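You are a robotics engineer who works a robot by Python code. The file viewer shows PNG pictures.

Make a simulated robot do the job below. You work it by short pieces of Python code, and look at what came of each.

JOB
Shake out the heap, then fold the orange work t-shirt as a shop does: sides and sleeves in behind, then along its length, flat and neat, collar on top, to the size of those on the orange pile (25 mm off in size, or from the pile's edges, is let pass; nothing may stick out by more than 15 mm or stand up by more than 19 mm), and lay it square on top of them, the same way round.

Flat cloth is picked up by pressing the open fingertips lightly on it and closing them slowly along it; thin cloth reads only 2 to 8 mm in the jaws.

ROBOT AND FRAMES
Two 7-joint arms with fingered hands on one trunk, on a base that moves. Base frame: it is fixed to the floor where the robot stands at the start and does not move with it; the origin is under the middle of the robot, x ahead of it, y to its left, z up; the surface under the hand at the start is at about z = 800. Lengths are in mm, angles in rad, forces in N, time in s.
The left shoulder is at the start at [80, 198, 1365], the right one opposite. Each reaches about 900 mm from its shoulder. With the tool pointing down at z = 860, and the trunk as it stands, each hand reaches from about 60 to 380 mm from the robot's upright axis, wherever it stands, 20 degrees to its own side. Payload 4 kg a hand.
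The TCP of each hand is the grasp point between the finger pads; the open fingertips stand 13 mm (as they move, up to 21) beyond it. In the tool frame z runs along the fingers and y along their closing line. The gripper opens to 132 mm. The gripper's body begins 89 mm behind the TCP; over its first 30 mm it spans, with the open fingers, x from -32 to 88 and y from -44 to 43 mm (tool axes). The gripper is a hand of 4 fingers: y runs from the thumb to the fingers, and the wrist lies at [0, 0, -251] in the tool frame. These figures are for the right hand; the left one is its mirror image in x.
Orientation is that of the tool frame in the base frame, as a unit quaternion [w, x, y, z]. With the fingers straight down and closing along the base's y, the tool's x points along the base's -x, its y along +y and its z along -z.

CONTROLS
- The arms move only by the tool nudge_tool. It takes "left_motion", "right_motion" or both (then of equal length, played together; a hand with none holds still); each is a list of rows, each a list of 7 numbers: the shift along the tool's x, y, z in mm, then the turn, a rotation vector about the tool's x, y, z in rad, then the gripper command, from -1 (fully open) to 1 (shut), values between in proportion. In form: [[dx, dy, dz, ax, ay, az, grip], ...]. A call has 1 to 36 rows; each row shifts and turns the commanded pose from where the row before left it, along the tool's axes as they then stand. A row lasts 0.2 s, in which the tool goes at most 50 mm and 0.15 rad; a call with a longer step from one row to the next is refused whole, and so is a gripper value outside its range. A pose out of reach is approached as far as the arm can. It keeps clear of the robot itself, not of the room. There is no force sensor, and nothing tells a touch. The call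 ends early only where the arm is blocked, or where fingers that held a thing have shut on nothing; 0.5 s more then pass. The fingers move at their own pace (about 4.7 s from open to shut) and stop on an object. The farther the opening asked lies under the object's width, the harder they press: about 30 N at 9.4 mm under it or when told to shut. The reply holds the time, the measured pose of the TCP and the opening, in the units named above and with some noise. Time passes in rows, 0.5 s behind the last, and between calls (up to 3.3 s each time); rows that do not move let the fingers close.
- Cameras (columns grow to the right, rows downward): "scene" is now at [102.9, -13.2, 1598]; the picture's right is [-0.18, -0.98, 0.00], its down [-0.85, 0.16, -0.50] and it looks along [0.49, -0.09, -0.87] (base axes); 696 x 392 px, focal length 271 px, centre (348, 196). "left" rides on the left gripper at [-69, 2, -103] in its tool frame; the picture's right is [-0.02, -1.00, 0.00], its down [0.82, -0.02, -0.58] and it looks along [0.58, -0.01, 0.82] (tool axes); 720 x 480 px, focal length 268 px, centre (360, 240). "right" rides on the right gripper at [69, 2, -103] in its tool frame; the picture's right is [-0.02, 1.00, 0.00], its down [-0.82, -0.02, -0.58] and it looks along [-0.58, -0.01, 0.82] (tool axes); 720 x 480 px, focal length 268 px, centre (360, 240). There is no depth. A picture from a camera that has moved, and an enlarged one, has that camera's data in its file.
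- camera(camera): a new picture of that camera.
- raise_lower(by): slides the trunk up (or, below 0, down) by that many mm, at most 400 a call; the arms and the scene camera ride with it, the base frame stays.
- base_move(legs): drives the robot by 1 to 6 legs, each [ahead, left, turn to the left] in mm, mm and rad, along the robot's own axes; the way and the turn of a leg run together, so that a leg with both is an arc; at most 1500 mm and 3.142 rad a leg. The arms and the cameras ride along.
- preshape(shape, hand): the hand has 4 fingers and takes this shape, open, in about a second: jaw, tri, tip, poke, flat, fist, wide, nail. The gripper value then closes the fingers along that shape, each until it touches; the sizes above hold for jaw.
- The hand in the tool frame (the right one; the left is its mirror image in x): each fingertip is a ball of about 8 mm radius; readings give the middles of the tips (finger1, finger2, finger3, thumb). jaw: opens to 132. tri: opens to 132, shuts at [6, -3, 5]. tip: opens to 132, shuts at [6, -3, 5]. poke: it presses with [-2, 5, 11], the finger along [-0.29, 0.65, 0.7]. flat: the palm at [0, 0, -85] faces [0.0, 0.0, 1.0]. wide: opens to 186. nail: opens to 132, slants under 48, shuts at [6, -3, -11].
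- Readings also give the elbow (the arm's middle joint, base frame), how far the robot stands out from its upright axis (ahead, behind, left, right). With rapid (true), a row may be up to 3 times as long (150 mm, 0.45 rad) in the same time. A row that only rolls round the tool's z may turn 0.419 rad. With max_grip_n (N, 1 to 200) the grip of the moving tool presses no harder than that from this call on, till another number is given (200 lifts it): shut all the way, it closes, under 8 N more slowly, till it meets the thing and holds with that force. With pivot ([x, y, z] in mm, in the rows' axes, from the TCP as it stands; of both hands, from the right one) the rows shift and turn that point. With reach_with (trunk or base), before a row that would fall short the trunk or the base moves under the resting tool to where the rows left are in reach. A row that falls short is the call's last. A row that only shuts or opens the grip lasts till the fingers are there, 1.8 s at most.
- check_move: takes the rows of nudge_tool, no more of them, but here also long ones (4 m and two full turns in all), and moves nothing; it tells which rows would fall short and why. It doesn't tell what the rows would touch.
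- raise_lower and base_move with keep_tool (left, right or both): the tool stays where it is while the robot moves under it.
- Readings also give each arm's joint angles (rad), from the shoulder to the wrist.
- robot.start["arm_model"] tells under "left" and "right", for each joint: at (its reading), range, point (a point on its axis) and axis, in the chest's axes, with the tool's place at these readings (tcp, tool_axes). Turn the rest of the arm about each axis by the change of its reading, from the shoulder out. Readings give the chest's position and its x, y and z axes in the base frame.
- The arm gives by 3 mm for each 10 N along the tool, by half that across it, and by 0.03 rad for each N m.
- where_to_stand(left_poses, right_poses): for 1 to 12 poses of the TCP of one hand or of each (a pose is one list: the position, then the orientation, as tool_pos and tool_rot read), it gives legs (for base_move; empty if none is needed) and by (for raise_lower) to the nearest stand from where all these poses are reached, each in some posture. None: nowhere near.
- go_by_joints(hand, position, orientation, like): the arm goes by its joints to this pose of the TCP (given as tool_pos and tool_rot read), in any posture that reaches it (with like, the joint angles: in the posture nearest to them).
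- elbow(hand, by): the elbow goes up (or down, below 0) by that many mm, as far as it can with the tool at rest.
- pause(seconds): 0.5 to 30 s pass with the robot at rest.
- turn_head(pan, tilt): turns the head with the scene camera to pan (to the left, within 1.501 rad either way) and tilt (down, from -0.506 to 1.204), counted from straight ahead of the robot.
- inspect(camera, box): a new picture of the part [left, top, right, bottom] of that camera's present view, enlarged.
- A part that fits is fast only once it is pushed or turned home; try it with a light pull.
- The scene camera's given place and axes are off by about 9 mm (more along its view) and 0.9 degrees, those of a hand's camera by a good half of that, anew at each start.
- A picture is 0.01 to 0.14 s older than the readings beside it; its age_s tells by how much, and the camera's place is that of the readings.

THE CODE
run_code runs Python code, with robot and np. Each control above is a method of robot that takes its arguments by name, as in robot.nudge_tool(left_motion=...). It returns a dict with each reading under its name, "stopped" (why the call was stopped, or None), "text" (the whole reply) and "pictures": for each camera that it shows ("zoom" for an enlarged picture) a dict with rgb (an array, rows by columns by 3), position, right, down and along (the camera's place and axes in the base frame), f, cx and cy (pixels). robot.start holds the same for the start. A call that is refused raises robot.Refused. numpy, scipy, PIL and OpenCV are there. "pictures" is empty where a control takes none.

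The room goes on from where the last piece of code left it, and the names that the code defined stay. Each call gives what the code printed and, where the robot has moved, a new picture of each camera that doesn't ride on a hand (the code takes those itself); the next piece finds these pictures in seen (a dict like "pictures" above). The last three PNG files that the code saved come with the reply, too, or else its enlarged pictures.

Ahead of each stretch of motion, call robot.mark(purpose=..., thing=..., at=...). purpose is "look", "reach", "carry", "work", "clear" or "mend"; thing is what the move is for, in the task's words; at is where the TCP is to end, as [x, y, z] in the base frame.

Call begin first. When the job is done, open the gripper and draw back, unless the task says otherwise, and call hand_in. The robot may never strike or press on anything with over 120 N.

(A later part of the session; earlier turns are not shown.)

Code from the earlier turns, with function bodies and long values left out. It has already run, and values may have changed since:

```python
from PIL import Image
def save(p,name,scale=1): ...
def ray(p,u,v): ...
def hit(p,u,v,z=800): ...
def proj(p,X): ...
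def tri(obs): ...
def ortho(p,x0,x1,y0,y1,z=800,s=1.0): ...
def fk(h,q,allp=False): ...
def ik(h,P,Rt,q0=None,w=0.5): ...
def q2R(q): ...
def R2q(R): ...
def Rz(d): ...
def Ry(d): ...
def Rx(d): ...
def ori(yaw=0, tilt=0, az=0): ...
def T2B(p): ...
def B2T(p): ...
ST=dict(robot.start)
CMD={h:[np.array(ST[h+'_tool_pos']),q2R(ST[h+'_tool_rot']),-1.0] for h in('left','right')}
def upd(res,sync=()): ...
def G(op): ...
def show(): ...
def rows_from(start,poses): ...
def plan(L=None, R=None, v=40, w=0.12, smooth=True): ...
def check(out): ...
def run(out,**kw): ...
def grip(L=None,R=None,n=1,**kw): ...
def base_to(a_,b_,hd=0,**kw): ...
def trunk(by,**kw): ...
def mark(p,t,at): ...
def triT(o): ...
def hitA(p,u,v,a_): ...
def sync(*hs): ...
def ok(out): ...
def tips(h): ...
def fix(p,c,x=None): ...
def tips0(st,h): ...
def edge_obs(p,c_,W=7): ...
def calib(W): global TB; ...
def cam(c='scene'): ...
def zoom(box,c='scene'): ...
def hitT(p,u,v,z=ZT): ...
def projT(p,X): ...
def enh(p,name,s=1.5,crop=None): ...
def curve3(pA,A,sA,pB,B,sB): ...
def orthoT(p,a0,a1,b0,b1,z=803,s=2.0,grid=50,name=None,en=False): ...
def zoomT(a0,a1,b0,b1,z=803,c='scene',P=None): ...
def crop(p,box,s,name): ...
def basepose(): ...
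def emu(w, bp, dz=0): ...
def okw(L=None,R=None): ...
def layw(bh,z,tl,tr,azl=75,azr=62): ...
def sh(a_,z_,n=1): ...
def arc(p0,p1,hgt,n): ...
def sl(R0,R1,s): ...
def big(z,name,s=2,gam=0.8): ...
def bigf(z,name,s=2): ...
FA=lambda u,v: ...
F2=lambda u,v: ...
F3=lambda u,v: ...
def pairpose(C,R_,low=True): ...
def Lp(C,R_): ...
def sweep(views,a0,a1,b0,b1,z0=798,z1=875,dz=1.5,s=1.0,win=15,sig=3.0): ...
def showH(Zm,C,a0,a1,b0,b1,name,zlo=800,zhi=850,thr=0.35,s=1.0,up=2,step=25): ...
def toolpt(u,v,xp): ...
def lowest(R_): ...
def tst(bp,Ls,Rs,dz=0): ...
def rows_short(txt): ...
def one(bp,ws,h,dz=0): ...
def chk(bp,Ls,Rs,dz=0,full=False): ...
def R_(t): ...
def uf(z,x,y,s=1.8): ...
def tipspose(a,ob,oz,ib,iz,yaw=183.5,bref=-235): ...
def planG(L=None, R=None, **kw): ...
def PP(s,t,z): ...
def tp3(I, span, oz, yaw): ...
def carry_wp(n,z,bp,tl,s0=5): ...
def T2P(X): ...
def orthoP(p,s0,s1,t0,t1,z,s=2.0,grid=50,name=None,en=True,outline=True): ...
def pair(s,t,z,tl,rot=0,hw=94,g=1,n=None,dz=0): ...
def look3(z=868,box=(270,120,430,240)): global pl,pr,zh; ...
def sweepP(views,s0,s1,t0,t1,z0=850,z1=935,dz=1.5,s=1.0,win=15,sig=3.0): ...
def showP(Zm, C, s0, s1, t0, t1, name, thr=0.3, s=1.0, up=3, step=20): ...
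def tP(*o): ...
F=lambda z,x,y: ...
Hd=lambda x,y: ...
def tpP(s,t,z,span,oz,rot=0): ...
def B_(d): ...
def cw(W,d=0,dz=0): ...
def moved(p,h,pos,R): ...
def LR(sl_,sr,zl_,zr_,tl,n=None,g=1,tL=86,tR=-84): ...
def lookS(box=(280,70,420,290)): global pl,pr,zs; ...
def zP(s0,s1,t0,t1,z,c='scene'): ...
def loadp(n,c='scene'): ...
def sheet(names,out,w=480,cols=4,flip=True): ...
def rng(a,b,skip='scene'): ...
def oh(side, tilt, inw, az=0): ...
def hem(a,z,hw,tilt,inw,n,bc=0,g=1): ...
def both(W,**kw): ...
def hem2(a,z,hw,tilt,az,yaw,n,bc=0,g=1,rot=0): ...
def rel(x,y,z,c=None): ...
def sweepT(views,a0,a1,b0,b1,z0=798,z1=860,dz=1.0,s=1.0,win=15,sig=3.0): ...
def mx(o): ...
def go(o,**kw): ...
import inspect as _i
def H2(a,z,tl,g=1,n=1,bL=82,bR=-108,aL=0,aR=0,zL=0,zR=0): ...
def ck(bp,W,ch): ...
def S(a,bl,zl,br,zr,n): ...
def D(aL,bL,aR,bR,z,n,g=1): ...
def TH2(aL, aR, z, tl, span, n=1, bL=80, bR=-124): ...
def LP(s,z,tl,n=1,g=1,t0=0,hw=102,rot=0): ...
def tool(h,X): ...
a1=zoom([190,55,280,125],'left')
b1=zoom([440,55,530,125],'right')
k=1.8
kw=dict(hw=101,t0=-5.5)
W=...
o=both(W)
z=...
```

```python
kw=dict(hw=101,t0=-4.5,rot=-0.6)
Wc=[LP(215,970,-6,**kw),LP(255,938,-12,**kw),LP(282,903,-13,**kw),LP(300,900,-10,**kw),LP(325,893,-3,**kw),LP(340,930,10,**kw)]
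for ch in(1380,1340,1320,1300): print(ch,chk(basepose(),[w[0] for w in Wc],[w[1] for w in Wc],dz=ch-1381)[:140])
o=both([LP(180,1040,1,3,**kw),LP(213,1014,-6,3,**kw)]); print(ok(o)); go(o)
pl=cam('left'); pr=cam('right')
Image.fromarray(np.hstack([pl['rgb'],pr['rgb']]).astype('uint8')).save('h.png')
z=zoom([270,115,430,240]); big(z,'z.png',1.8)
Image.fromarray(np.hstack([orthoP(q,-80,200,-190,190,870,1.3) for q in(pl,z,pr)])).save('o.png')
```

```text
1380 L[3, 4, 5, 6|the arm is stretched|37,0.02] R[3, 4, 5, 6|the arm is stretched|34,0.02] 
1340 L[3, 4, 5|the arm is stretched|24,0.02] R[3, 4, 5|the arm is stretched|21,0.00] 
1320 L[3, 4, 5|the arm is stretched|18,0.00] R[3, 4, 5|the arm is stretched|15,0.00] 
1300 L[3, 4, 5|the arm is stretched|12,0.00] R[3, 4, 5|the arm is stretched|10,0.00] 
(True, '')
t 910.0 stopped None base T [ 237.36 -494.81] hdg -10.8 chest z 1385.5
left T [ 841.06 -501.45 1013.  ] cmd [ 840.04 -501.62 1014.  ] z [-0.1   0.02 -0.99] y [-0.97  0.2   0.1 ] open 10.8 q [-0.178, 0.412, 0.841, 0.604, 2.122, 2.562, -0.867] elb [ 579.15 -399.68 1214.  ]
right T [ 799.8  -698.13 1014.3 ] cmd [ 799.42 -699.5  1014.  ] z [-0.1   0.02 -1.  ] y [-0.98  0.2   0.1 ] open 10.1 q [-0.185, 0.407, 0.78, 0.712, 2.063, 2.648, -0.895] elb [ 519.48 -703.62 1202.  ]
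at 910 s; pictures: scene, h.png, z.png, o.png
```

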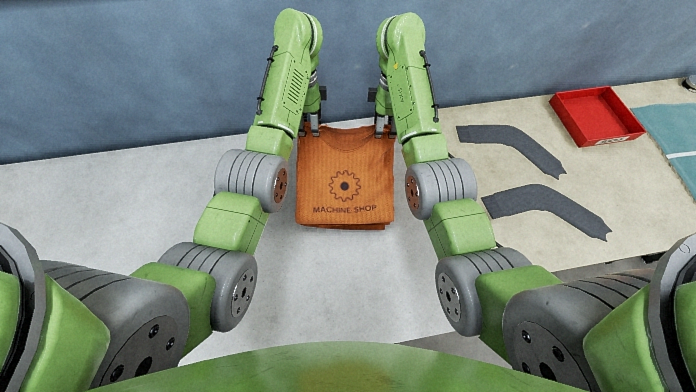

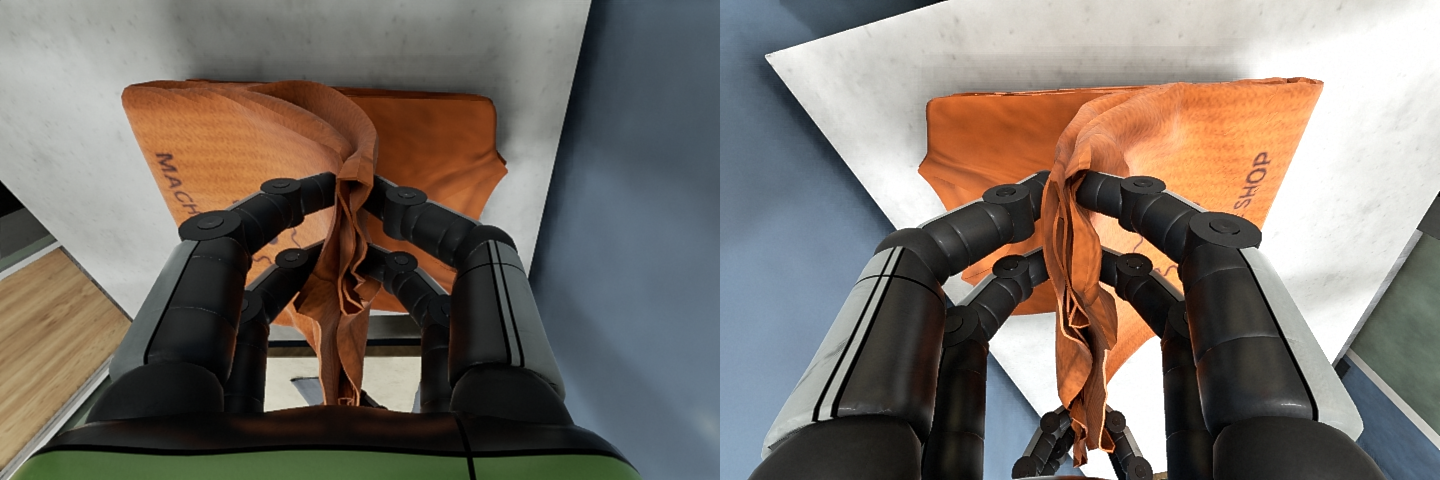

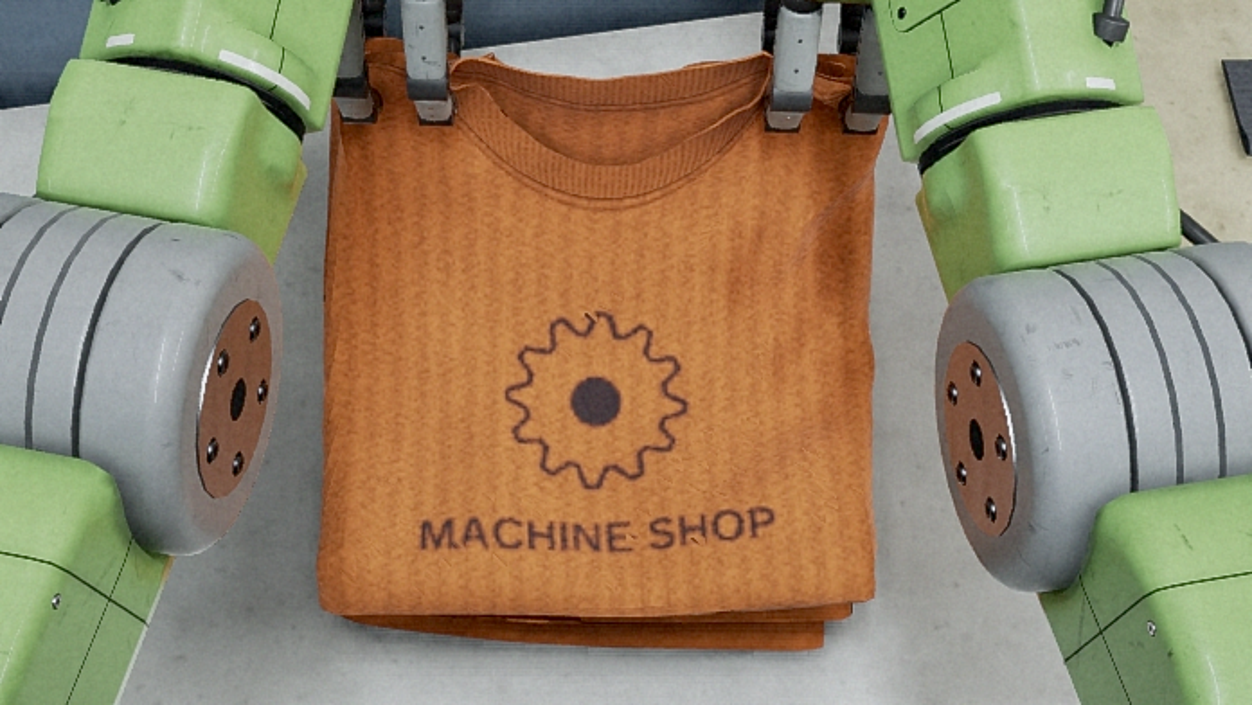

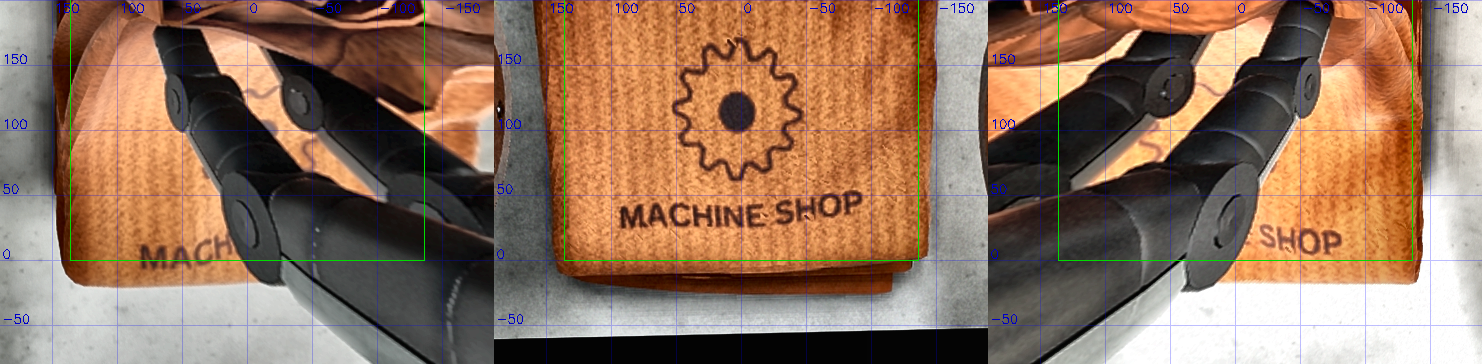

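```python
k=1.8
print('L',tP((z,324/k,604/k),(pl,124,90)),'R',tP((z,873/k,597/k),(pr,603,83)))
for ch in(1340,1310,1285):
  for tl in(-11,-8,-5):
    Wc=[LP(215,1014-(1385-ch),-6,**kw),LP(255,938,tl,**kw),LP(282,903,tl,**kw),LP(300,900,tl+4,**kw),LP(325,893,tl+11,**kw),LP(340,930,10,**kw)]
    print(ch,tl,chk(basepose(),[w[0] for w in Wc],[w[1] for w in Wc],dz=ch-1385)[:140])
```

```text
L (array([ -8., 138., 874.]), array([0., 0.])) R (array([  -2., -140.,  885.]), array([0.3, 0.3]))
1340 -11 L[3, 4, 5|the arm is stretched|17,0.00] R[3, 4, 5|the arm is stretched|12,0.00] 
1340 -8 ok
1340 -5 ok
1310 -11 L[3, 4|the arm is stretched|7,0.00] 
1310 -8 ok
1310 -5 ok
1285 -11 ok
1285 -8 ok
1285 -5 ok
at 910 s; pictures: scene
```

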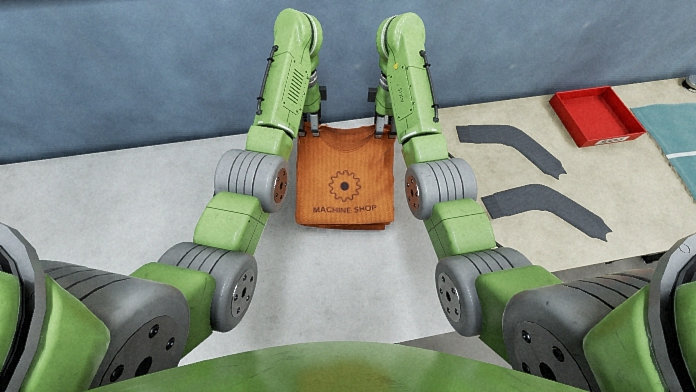

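```python
trunk(-48)
for h in('left','right'): CMD[h][2]=1
o=both([LP(252,940,-8,3,**kw),LP(277,910,-8,3,**kw)]); print(ok(o)); go(o)
pl=cam('left'); pr=cam('right')
Image.fromarray(np.hstack([pl['rgb'],pr['rgb']]).astype('uint8')).save('h.png')
z=zP(-30,340,-170,170,880); big(z,'z.png',1.8)
Image.fromarray(np.hstack([orthoP(q,-50,370,-190,190,875,1.3) for q in(pl,z,pr)])).save('o.png')
```

```text
(True, '')
t 914.4 stopped None base T [ 237.36 -494.81] hdg -10.8 chest z 1338.4
left T [ 902.04 -513.32  910.3 ] cmd [ 902.86 -513.83  910.  ] z [-0.14  0.02 -0.99] y [-0.97  0.2   0.14] open 10.5 q [-0.155, 0.988, 0.126, 0.435, 2.459, 2.075, -0.565] elb [ 645.85 -417.6  1204.  ]
right T [ 861.62 -711.82  910.3 ] cmd [ 862.24 -711.71  910.  ] z [-0.14  0.03 -0.99] y [-0.97  0.2   0.14] open 10.1 q [-0.161, 0.97, 0.101, 0.508, 2.435, 2.124, -0.55] elb [ 586.64 -710.77 1195.  ]
at 915 s; pictures: scene, h.png, z.png, o.png
```

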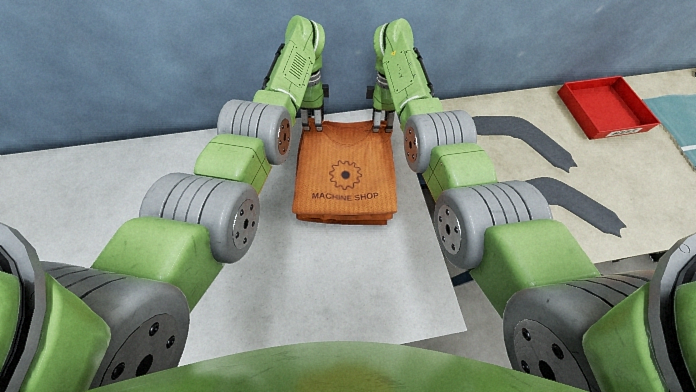

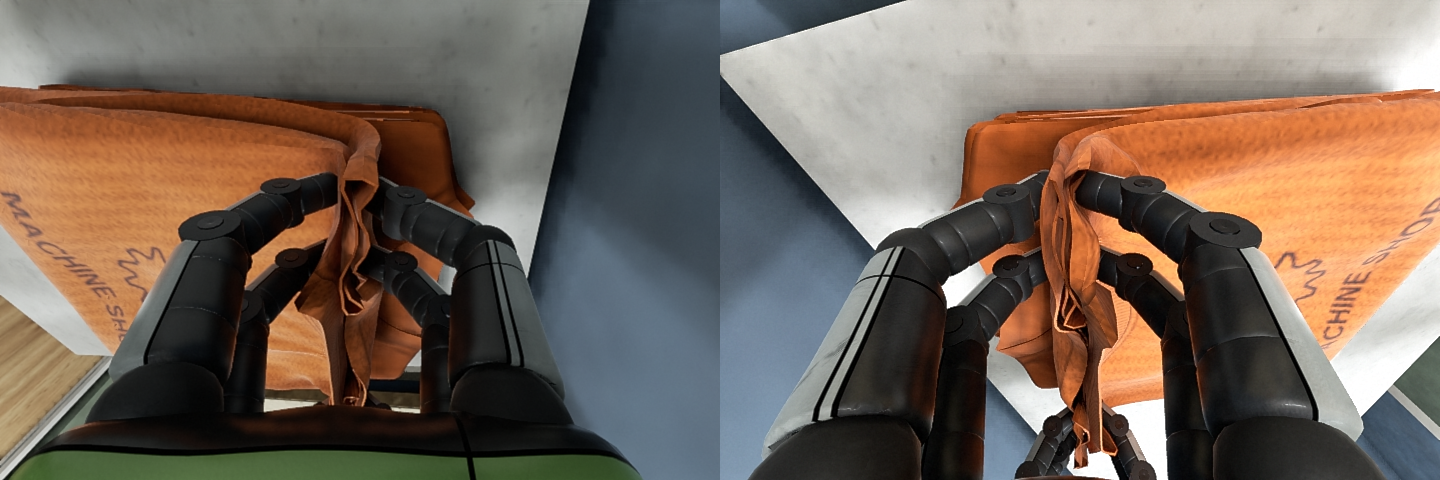

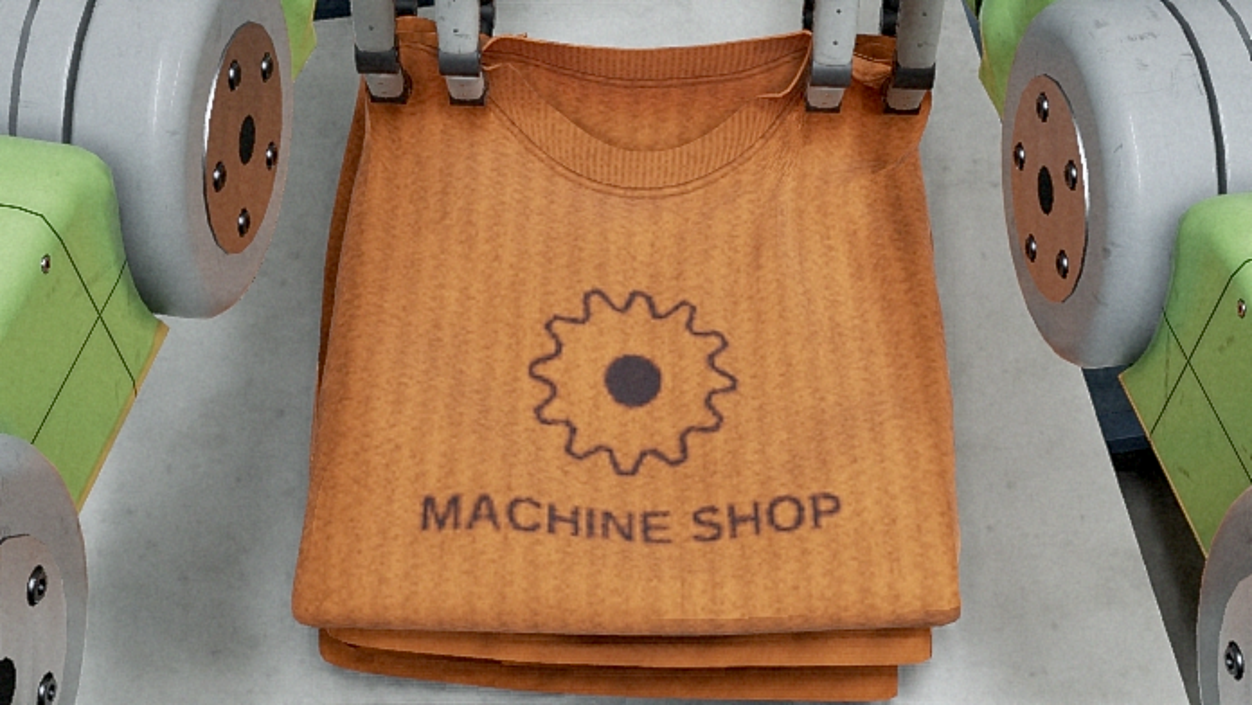

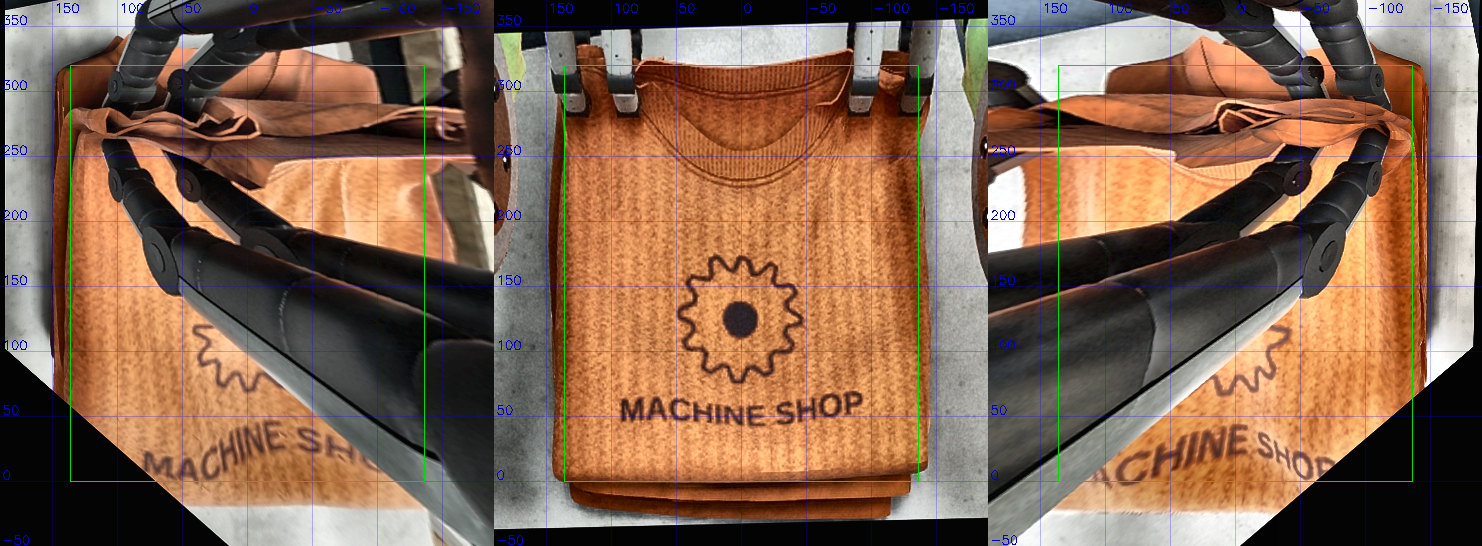

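```python
mark('clear','folded t-shirt on the pile',PP(330,96,930))
for h in('left','right'): CMD[h][2]=G(10)
W=[LP(290,908,-6,5,g=G(36),**kw),LP(308,906,-1,5,g=G(62),**kw)]
o=planG(L=[w[0] for w in W],R=[w[1] for w in W],smooth=False); print(ok(o)); go(o)
pl=cam('left'); pr=cam('right')
Image.fromarray(np.hstack([pl['rgb'],pr['rgb']]).astype('uint8')).save('h.png')
z=zP(-30,360,-170,170,880); big(z,'z.png',1.8)
```

```text
(True, '')
t 917.3 stopped None base T [ 237.36 -494.81] hdg -10.8 chest z 1338.3
left T [ 932.43 -519.28  906.  ] cmd [ 933.29 -519.75  906.  ] z [-0.02  0.   -1.  ] y [-0.98  0.2   0.02] open 60.9 q [-0.157, 0.997, 0.07, 0.499, 2.522, 1.92, -0.483] elb [ 643.63 -417.31 1198.  ]
right T [ 892.09 -718.29  905.8 ] cmd [ 892.67 -717.62  906.  ] z [-0.02  0.   -1.  ] y [-0.98  0.2   0.02] open 61.2 q [-0.161, 0.997, 0.04, 0.546, 2.508, 1.951, -0.457] elb [ 587.59 -710.44 1193.  ]
at 917 s; pictures: scene, h.png, z.png
```

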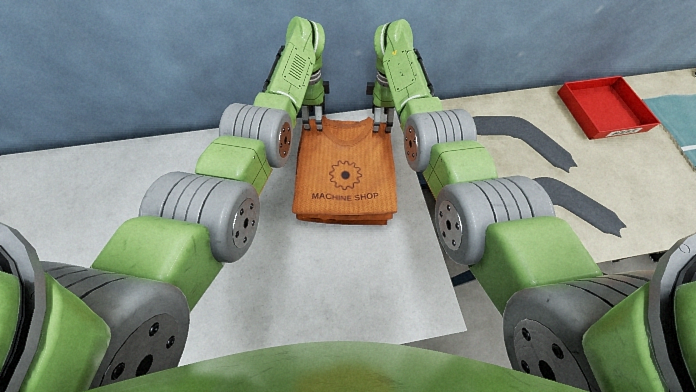

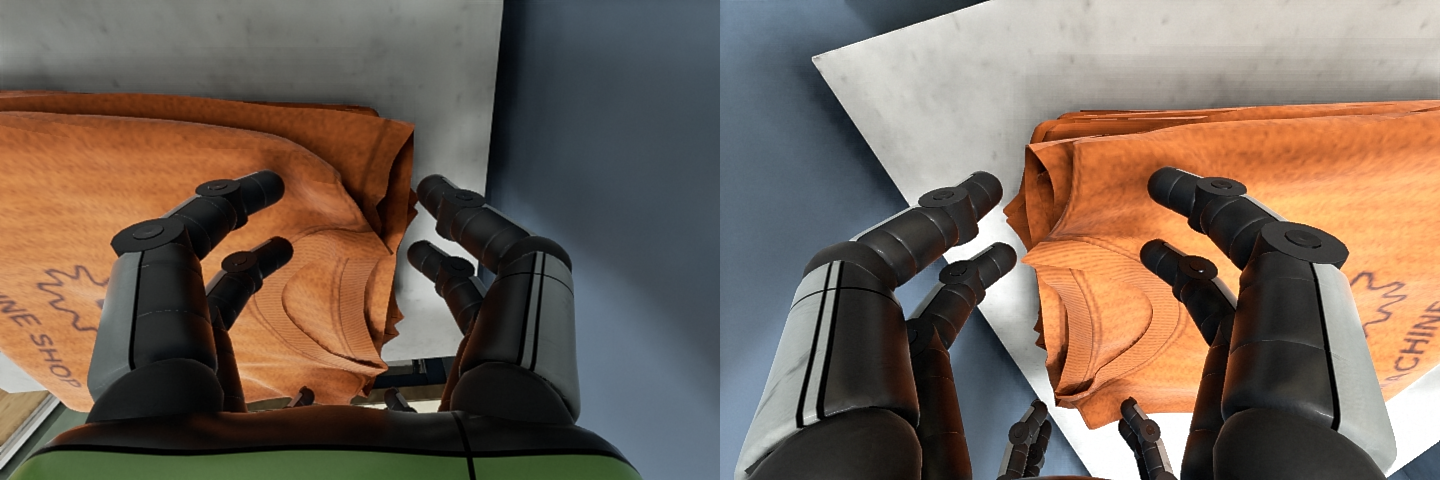

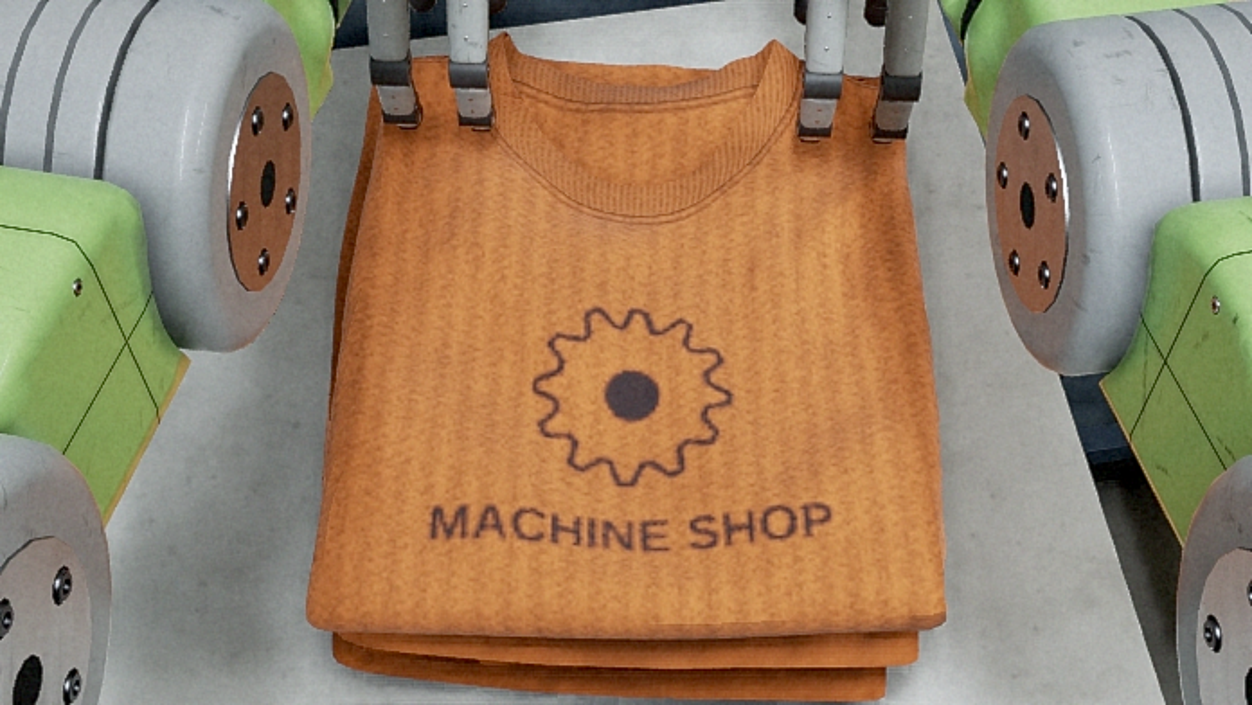

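```python
plA,prA=pl,pr
g=G(62)
o=both([LP(305,935,0,2,g=g,**kw),LP(270,965,4,3,g=g,**kw)]); go(o)
plB=cam('left'); prB=cam('right'); zB=zP(-30,360,-170,170,880)
Image.fromarray(np.hstack([plB['rgb'],prB['rgb']]).astype('uint8')).save('h.png')
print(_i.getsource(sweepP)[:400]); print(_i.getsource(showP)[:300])
Image.fromarray(np.hstack([orthoP(q,180,380,-190,190,875,2.0,grid=25) for q in(plB,prB)])).save('o.png')
a1=zoom([330,90,480,250],'left'); b1=zoom([240,90,390,250],'right')
Image.fromarray(np.hstack([a1['rgb'],b1['rgb']]).astype('uint8')).save('z.png')
```

```text
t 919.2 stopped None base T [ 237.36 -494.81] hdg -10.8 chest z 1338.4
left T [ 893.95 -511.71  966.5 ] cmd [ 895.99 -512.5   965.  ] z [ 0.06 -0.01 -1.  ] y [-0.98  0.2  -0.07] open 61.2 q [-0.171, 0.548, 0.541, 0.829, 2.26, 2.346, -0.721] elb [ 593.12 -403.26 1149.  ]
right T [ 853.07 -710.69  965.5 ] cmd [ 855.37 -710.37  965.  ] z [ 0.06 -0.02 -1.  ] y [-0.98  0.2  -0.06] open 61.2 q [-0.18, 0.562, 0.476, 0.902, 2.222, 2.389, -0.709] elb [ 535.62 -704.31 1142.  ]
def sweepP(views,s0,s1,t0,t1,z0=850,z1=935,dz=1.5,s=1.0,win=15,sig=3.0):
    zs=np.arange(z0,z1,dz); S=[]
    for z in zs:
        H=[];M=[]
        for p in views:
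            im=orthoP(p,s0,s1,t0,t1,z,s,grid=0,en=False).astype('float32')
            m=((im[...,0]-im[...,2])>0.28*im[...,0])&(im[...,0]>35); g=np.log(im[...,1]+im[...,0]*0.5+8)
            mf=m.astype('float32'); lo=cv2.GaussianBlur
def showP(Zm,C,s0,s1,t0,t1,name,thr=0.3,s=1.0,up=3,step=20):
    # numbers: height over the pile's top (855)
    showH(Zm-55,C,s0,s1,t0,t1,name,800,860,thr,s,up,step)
at 919 s; pictures: scene, h.png, o.png, z.png
```

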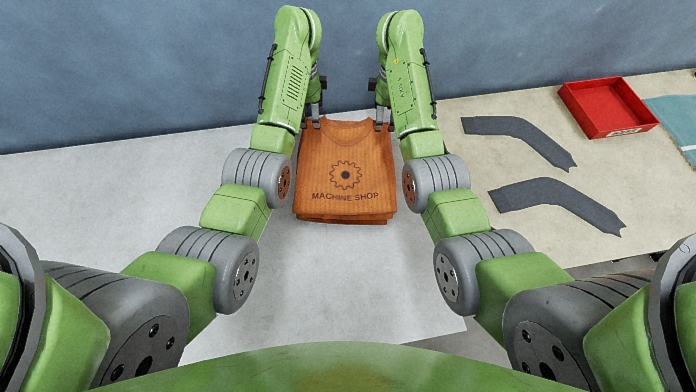

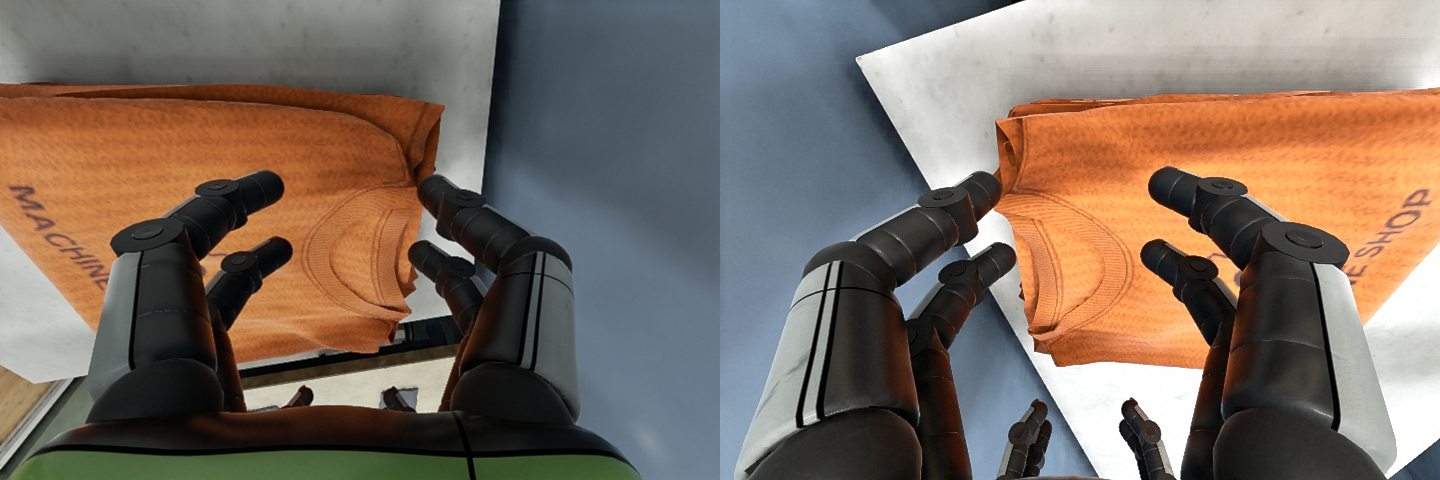

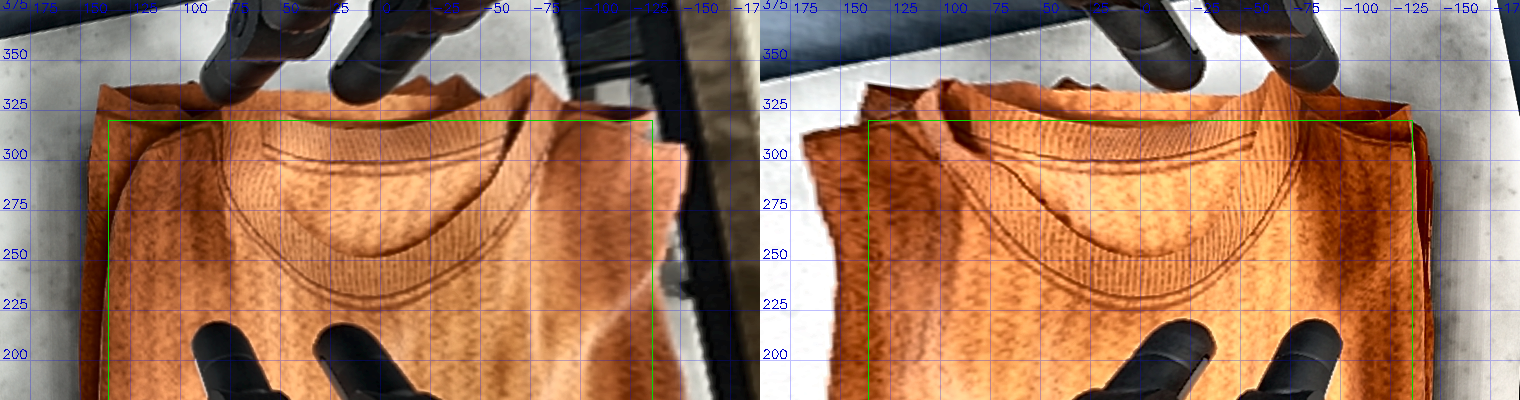

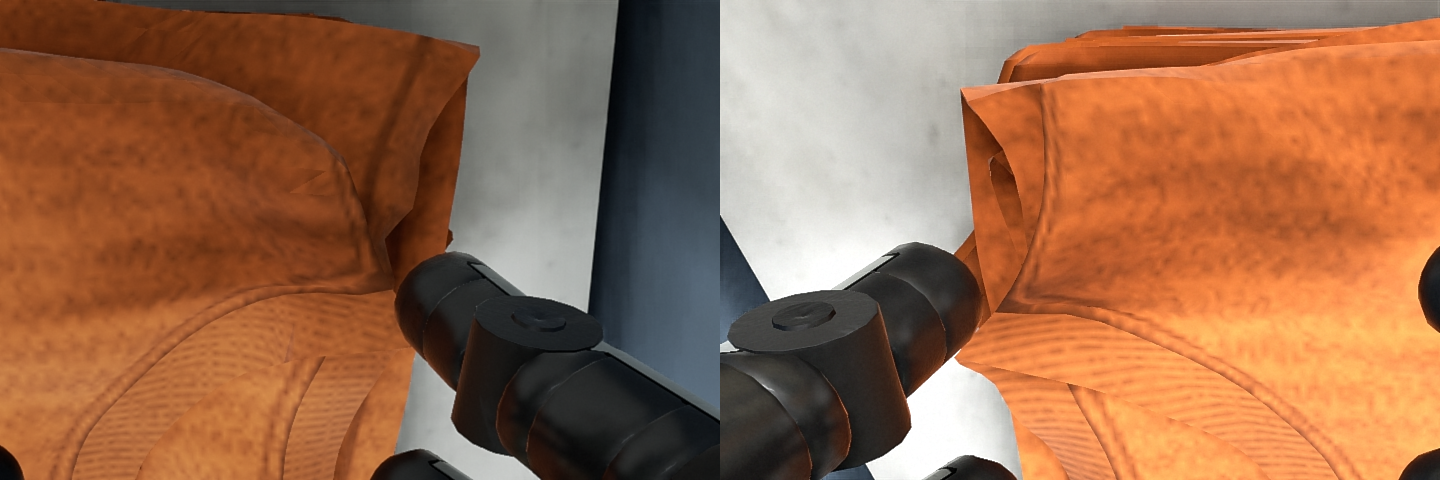

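```python
Zl,Cl=sweepP([plA,plB],120,360,-20,170,848,925,1.0,s=1.0,win=11); Zr,Cr=sweepP([prA,prB],120,360,-170,20,848,925,1.0,s=1.0,win=11)
showP(Zl,Cl,120,360,-20,170,'a.png',up=4,step=12); showP(Zr,Cr,120,360,-170,20,'b.png',up=4,step=12)
Image.fromarray(np.hstack([np.array(Image.open(n)) for n in('a.png','b.png')])).save('c.png')
Zm,Cm=sweepP([plB,prB,zB],-30,360,-170,170,848,925,1.0,s=1.0,win=13); showP(Zm,Cm,-30,360,-170,170,'d.png',up=3,step=20)
a2=zoom([340,270,440,360],'left'); b2=zoom([285,280,385,375],'right')
Image.fromarray(np.hstack([a2['rgb'],b2['rgb']]).astype('uint8')).save('z.png'); Image.open('c.png').save('c.png'); Image.open('d.png').save('d.png')
print('L hem corner',tP((plA,414,125),(plB,444,106)),'R hem corner',tP((prA,306,145),(prB,276,121)))
print('L sh corner',tP((plA,343,174),(plB,399,140)),'R sh corner',tP((prA,354,138),(prB,301,118)))
print('R tip',tP((prA,303,263),(prB,280,212)))
```

```text
L hem corner (array([340., 139., 869.]), array([0., 0.])) R hem corner (array([ 331., -132.,  866.]), array([0.1, 0.1]))
L sh corner (array([304., 121., 894.]), array([0.2, 0.2])) R sh corner (array([ 306., -138.,  887.]), array([1.1, 1.1]))
R tip (array([341., -62., 875.]), array([1.4, 1.4]))
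at 919 s; pictures: z.png, c.png, d.png
```

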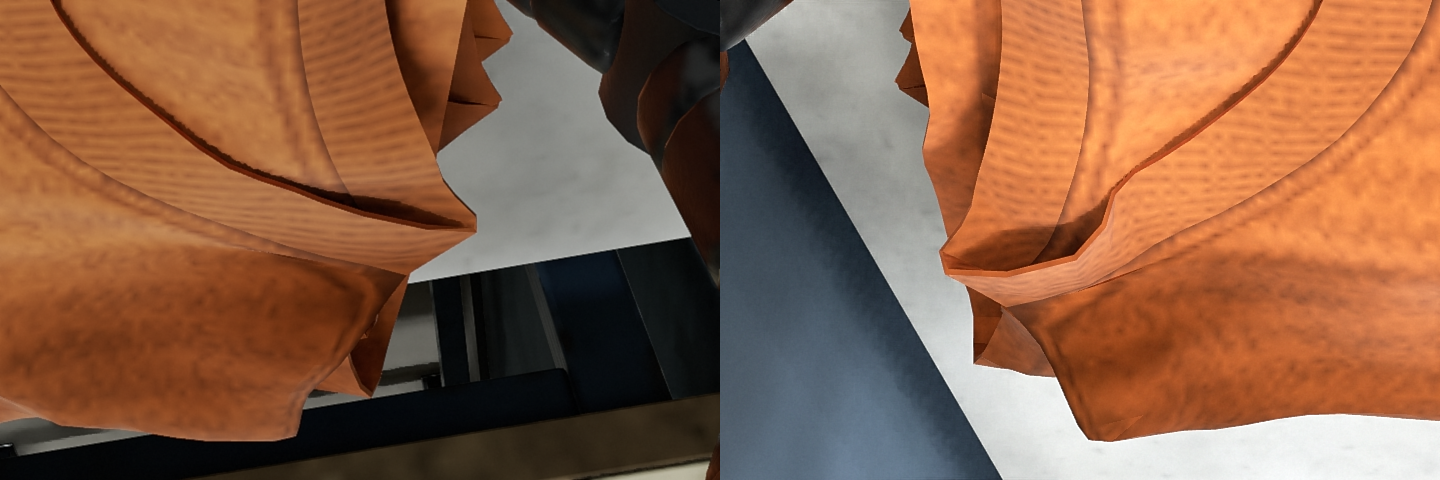

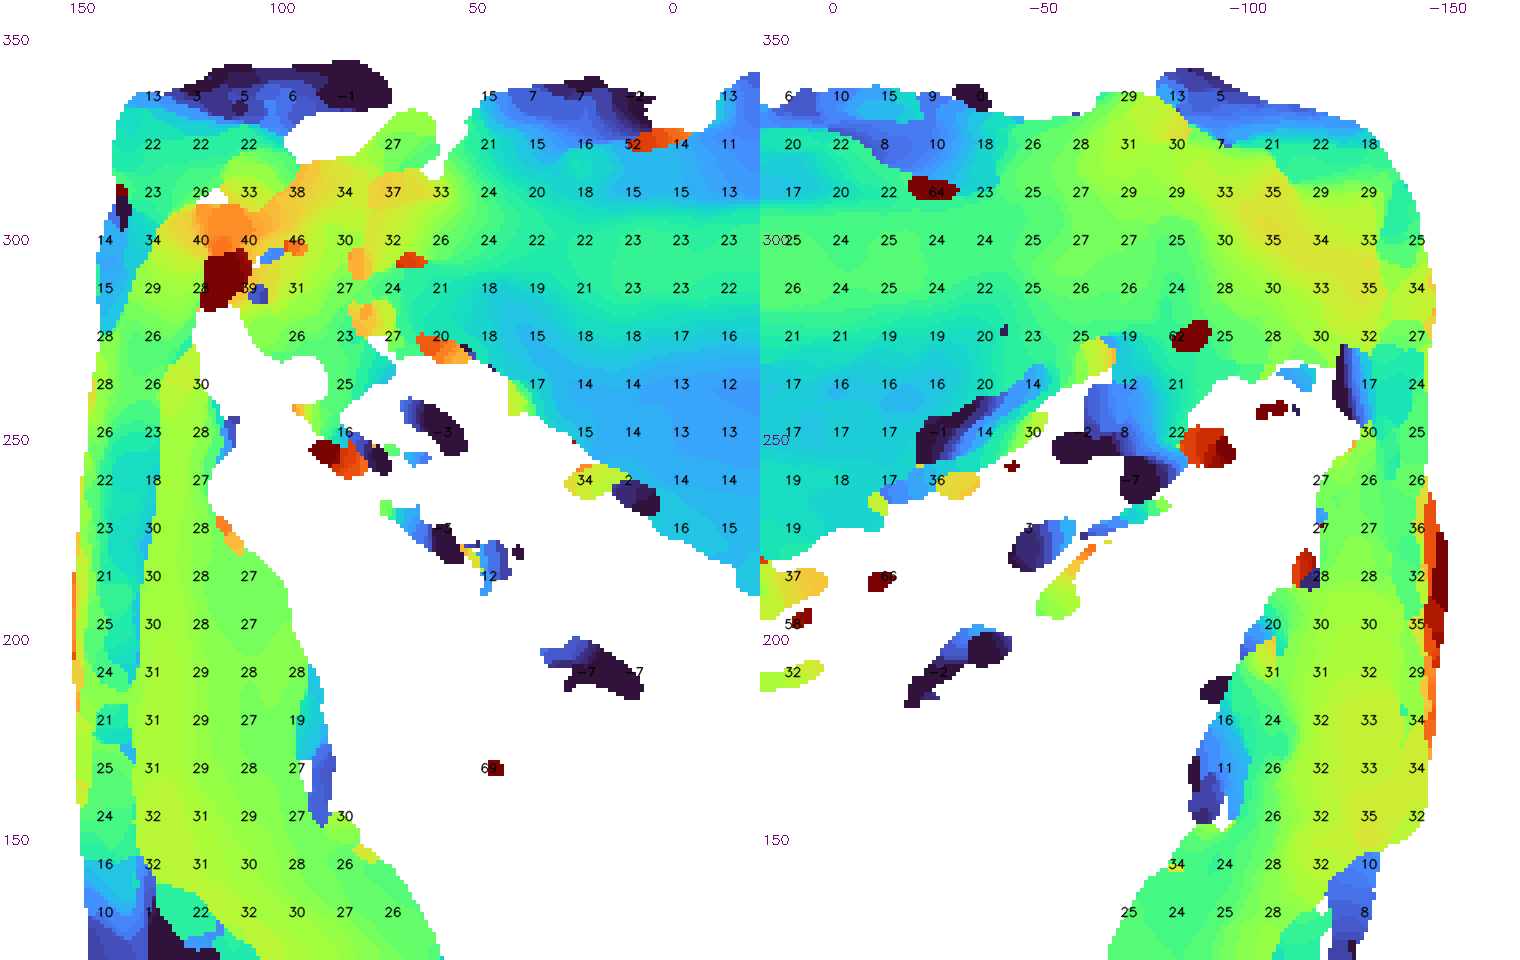

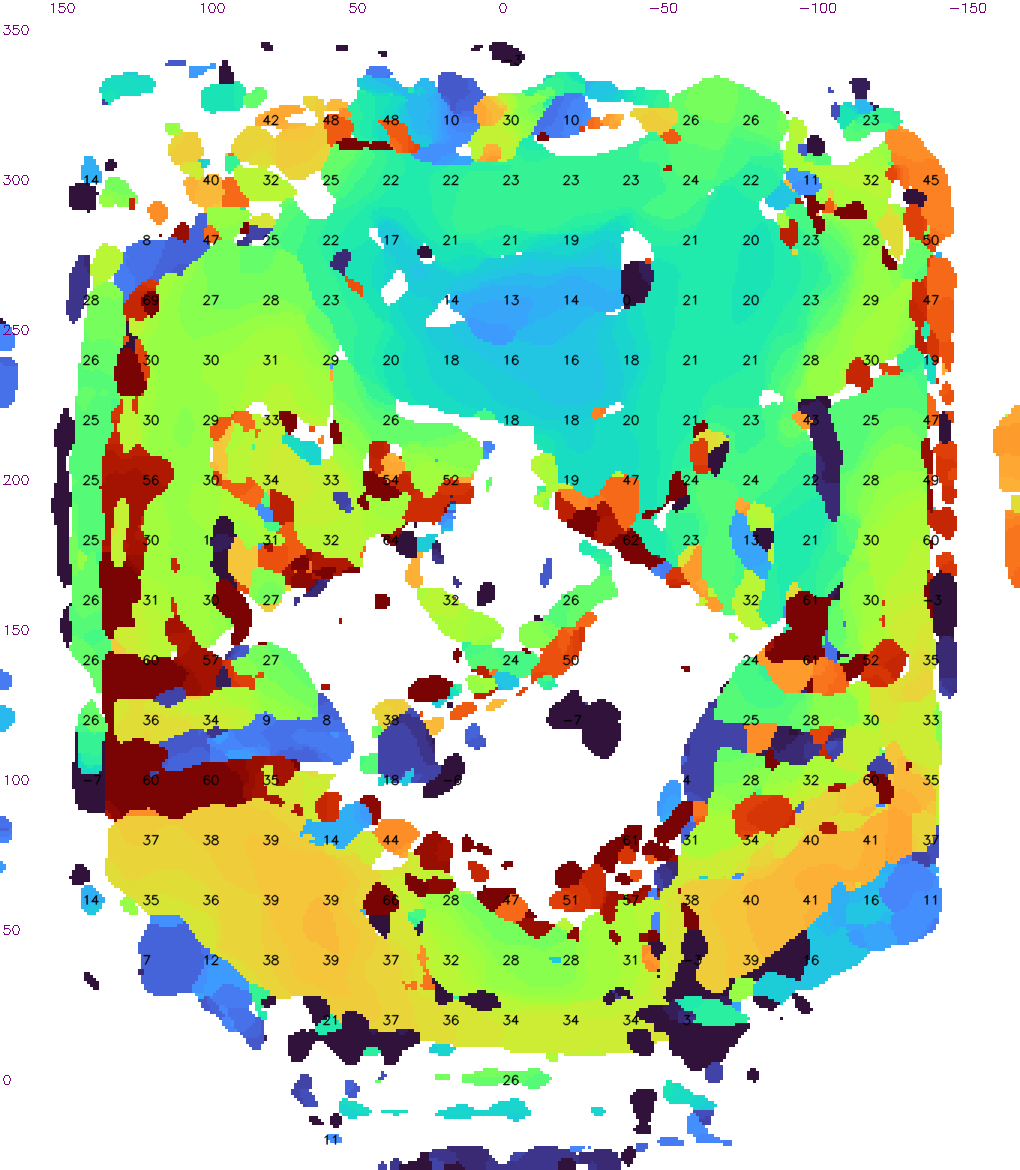

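```python
def DP(sL,tL,zL,sR,tR,zR,tl,n,g=1):
    R_=ori(79,tl,-11); return ((PP(sL,tL,zL),R_,g,n),(PP(sR,tR,zR),R_,g,n))
mark('work','shoulders of the folded t-shirt (press flat)',PP(303,105,882))
W=[DP(292,100,935,296,-108,935,3,9),DP(297,101,910,300,-109,908,2,2),DP(303,105,882,305,-110,882,2,4),DP(303,105,882,305,-110,882,2,4),DP(303,105,912,305,-110,912,2,3),DP(285,102,950,287,-106,950,4,2)]
o=both(W,smooth=False); print(ok(o),mx(o)); go(o)
plA=cam('left'); prA=cam('right')
Image.fromarray(np.hstack([plA['rgb'],prA['rgb']]).astype('uint8')).save('h.png')
Image.fromarray(np.hstack([orthoP(q,180,380,-190,190,875,2.0,grid=25) for q in(plA,prA)])).save('o.png')
z=zP(-30,360,-170,170,880); big(z,'z.png',1.8)
```

```text
(True, '') {'left': (21, np.float64(0.017)), 'right': (21, np.float64(0.017))}
t 924.6 stopped None base T [ 237.36 -494.81] hdg -10.8 chest z 1338.4
left T [ 910.24 -510.12  950.5 ] cmd [ 910.73 -509.75  950.  ] z [ 0.06 -0.02 -1.  ] y [-0.98  0.19 -0.07] open 0.0 q [-0.159, 0.623, 0.442, 0.792, 2.334, 2.236, -0.649] elb [ 603.55 -402.77 1152.  ]
right T [ 871.76 -714.73  950.1 ] cmd [ 873.   -714.31  950.  ] z [ 0.06 -0.02 -1.  ] y [-0.98  0.19 -0.07] open 0.0 q [-0.173, 0.658, 0.367, 0.84, 2.313, 2.258, -0.637] elb [ 547.99 -706.33 1149.  ]
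at 925 s; pictures: scene, h.png, o.png, z.png
```

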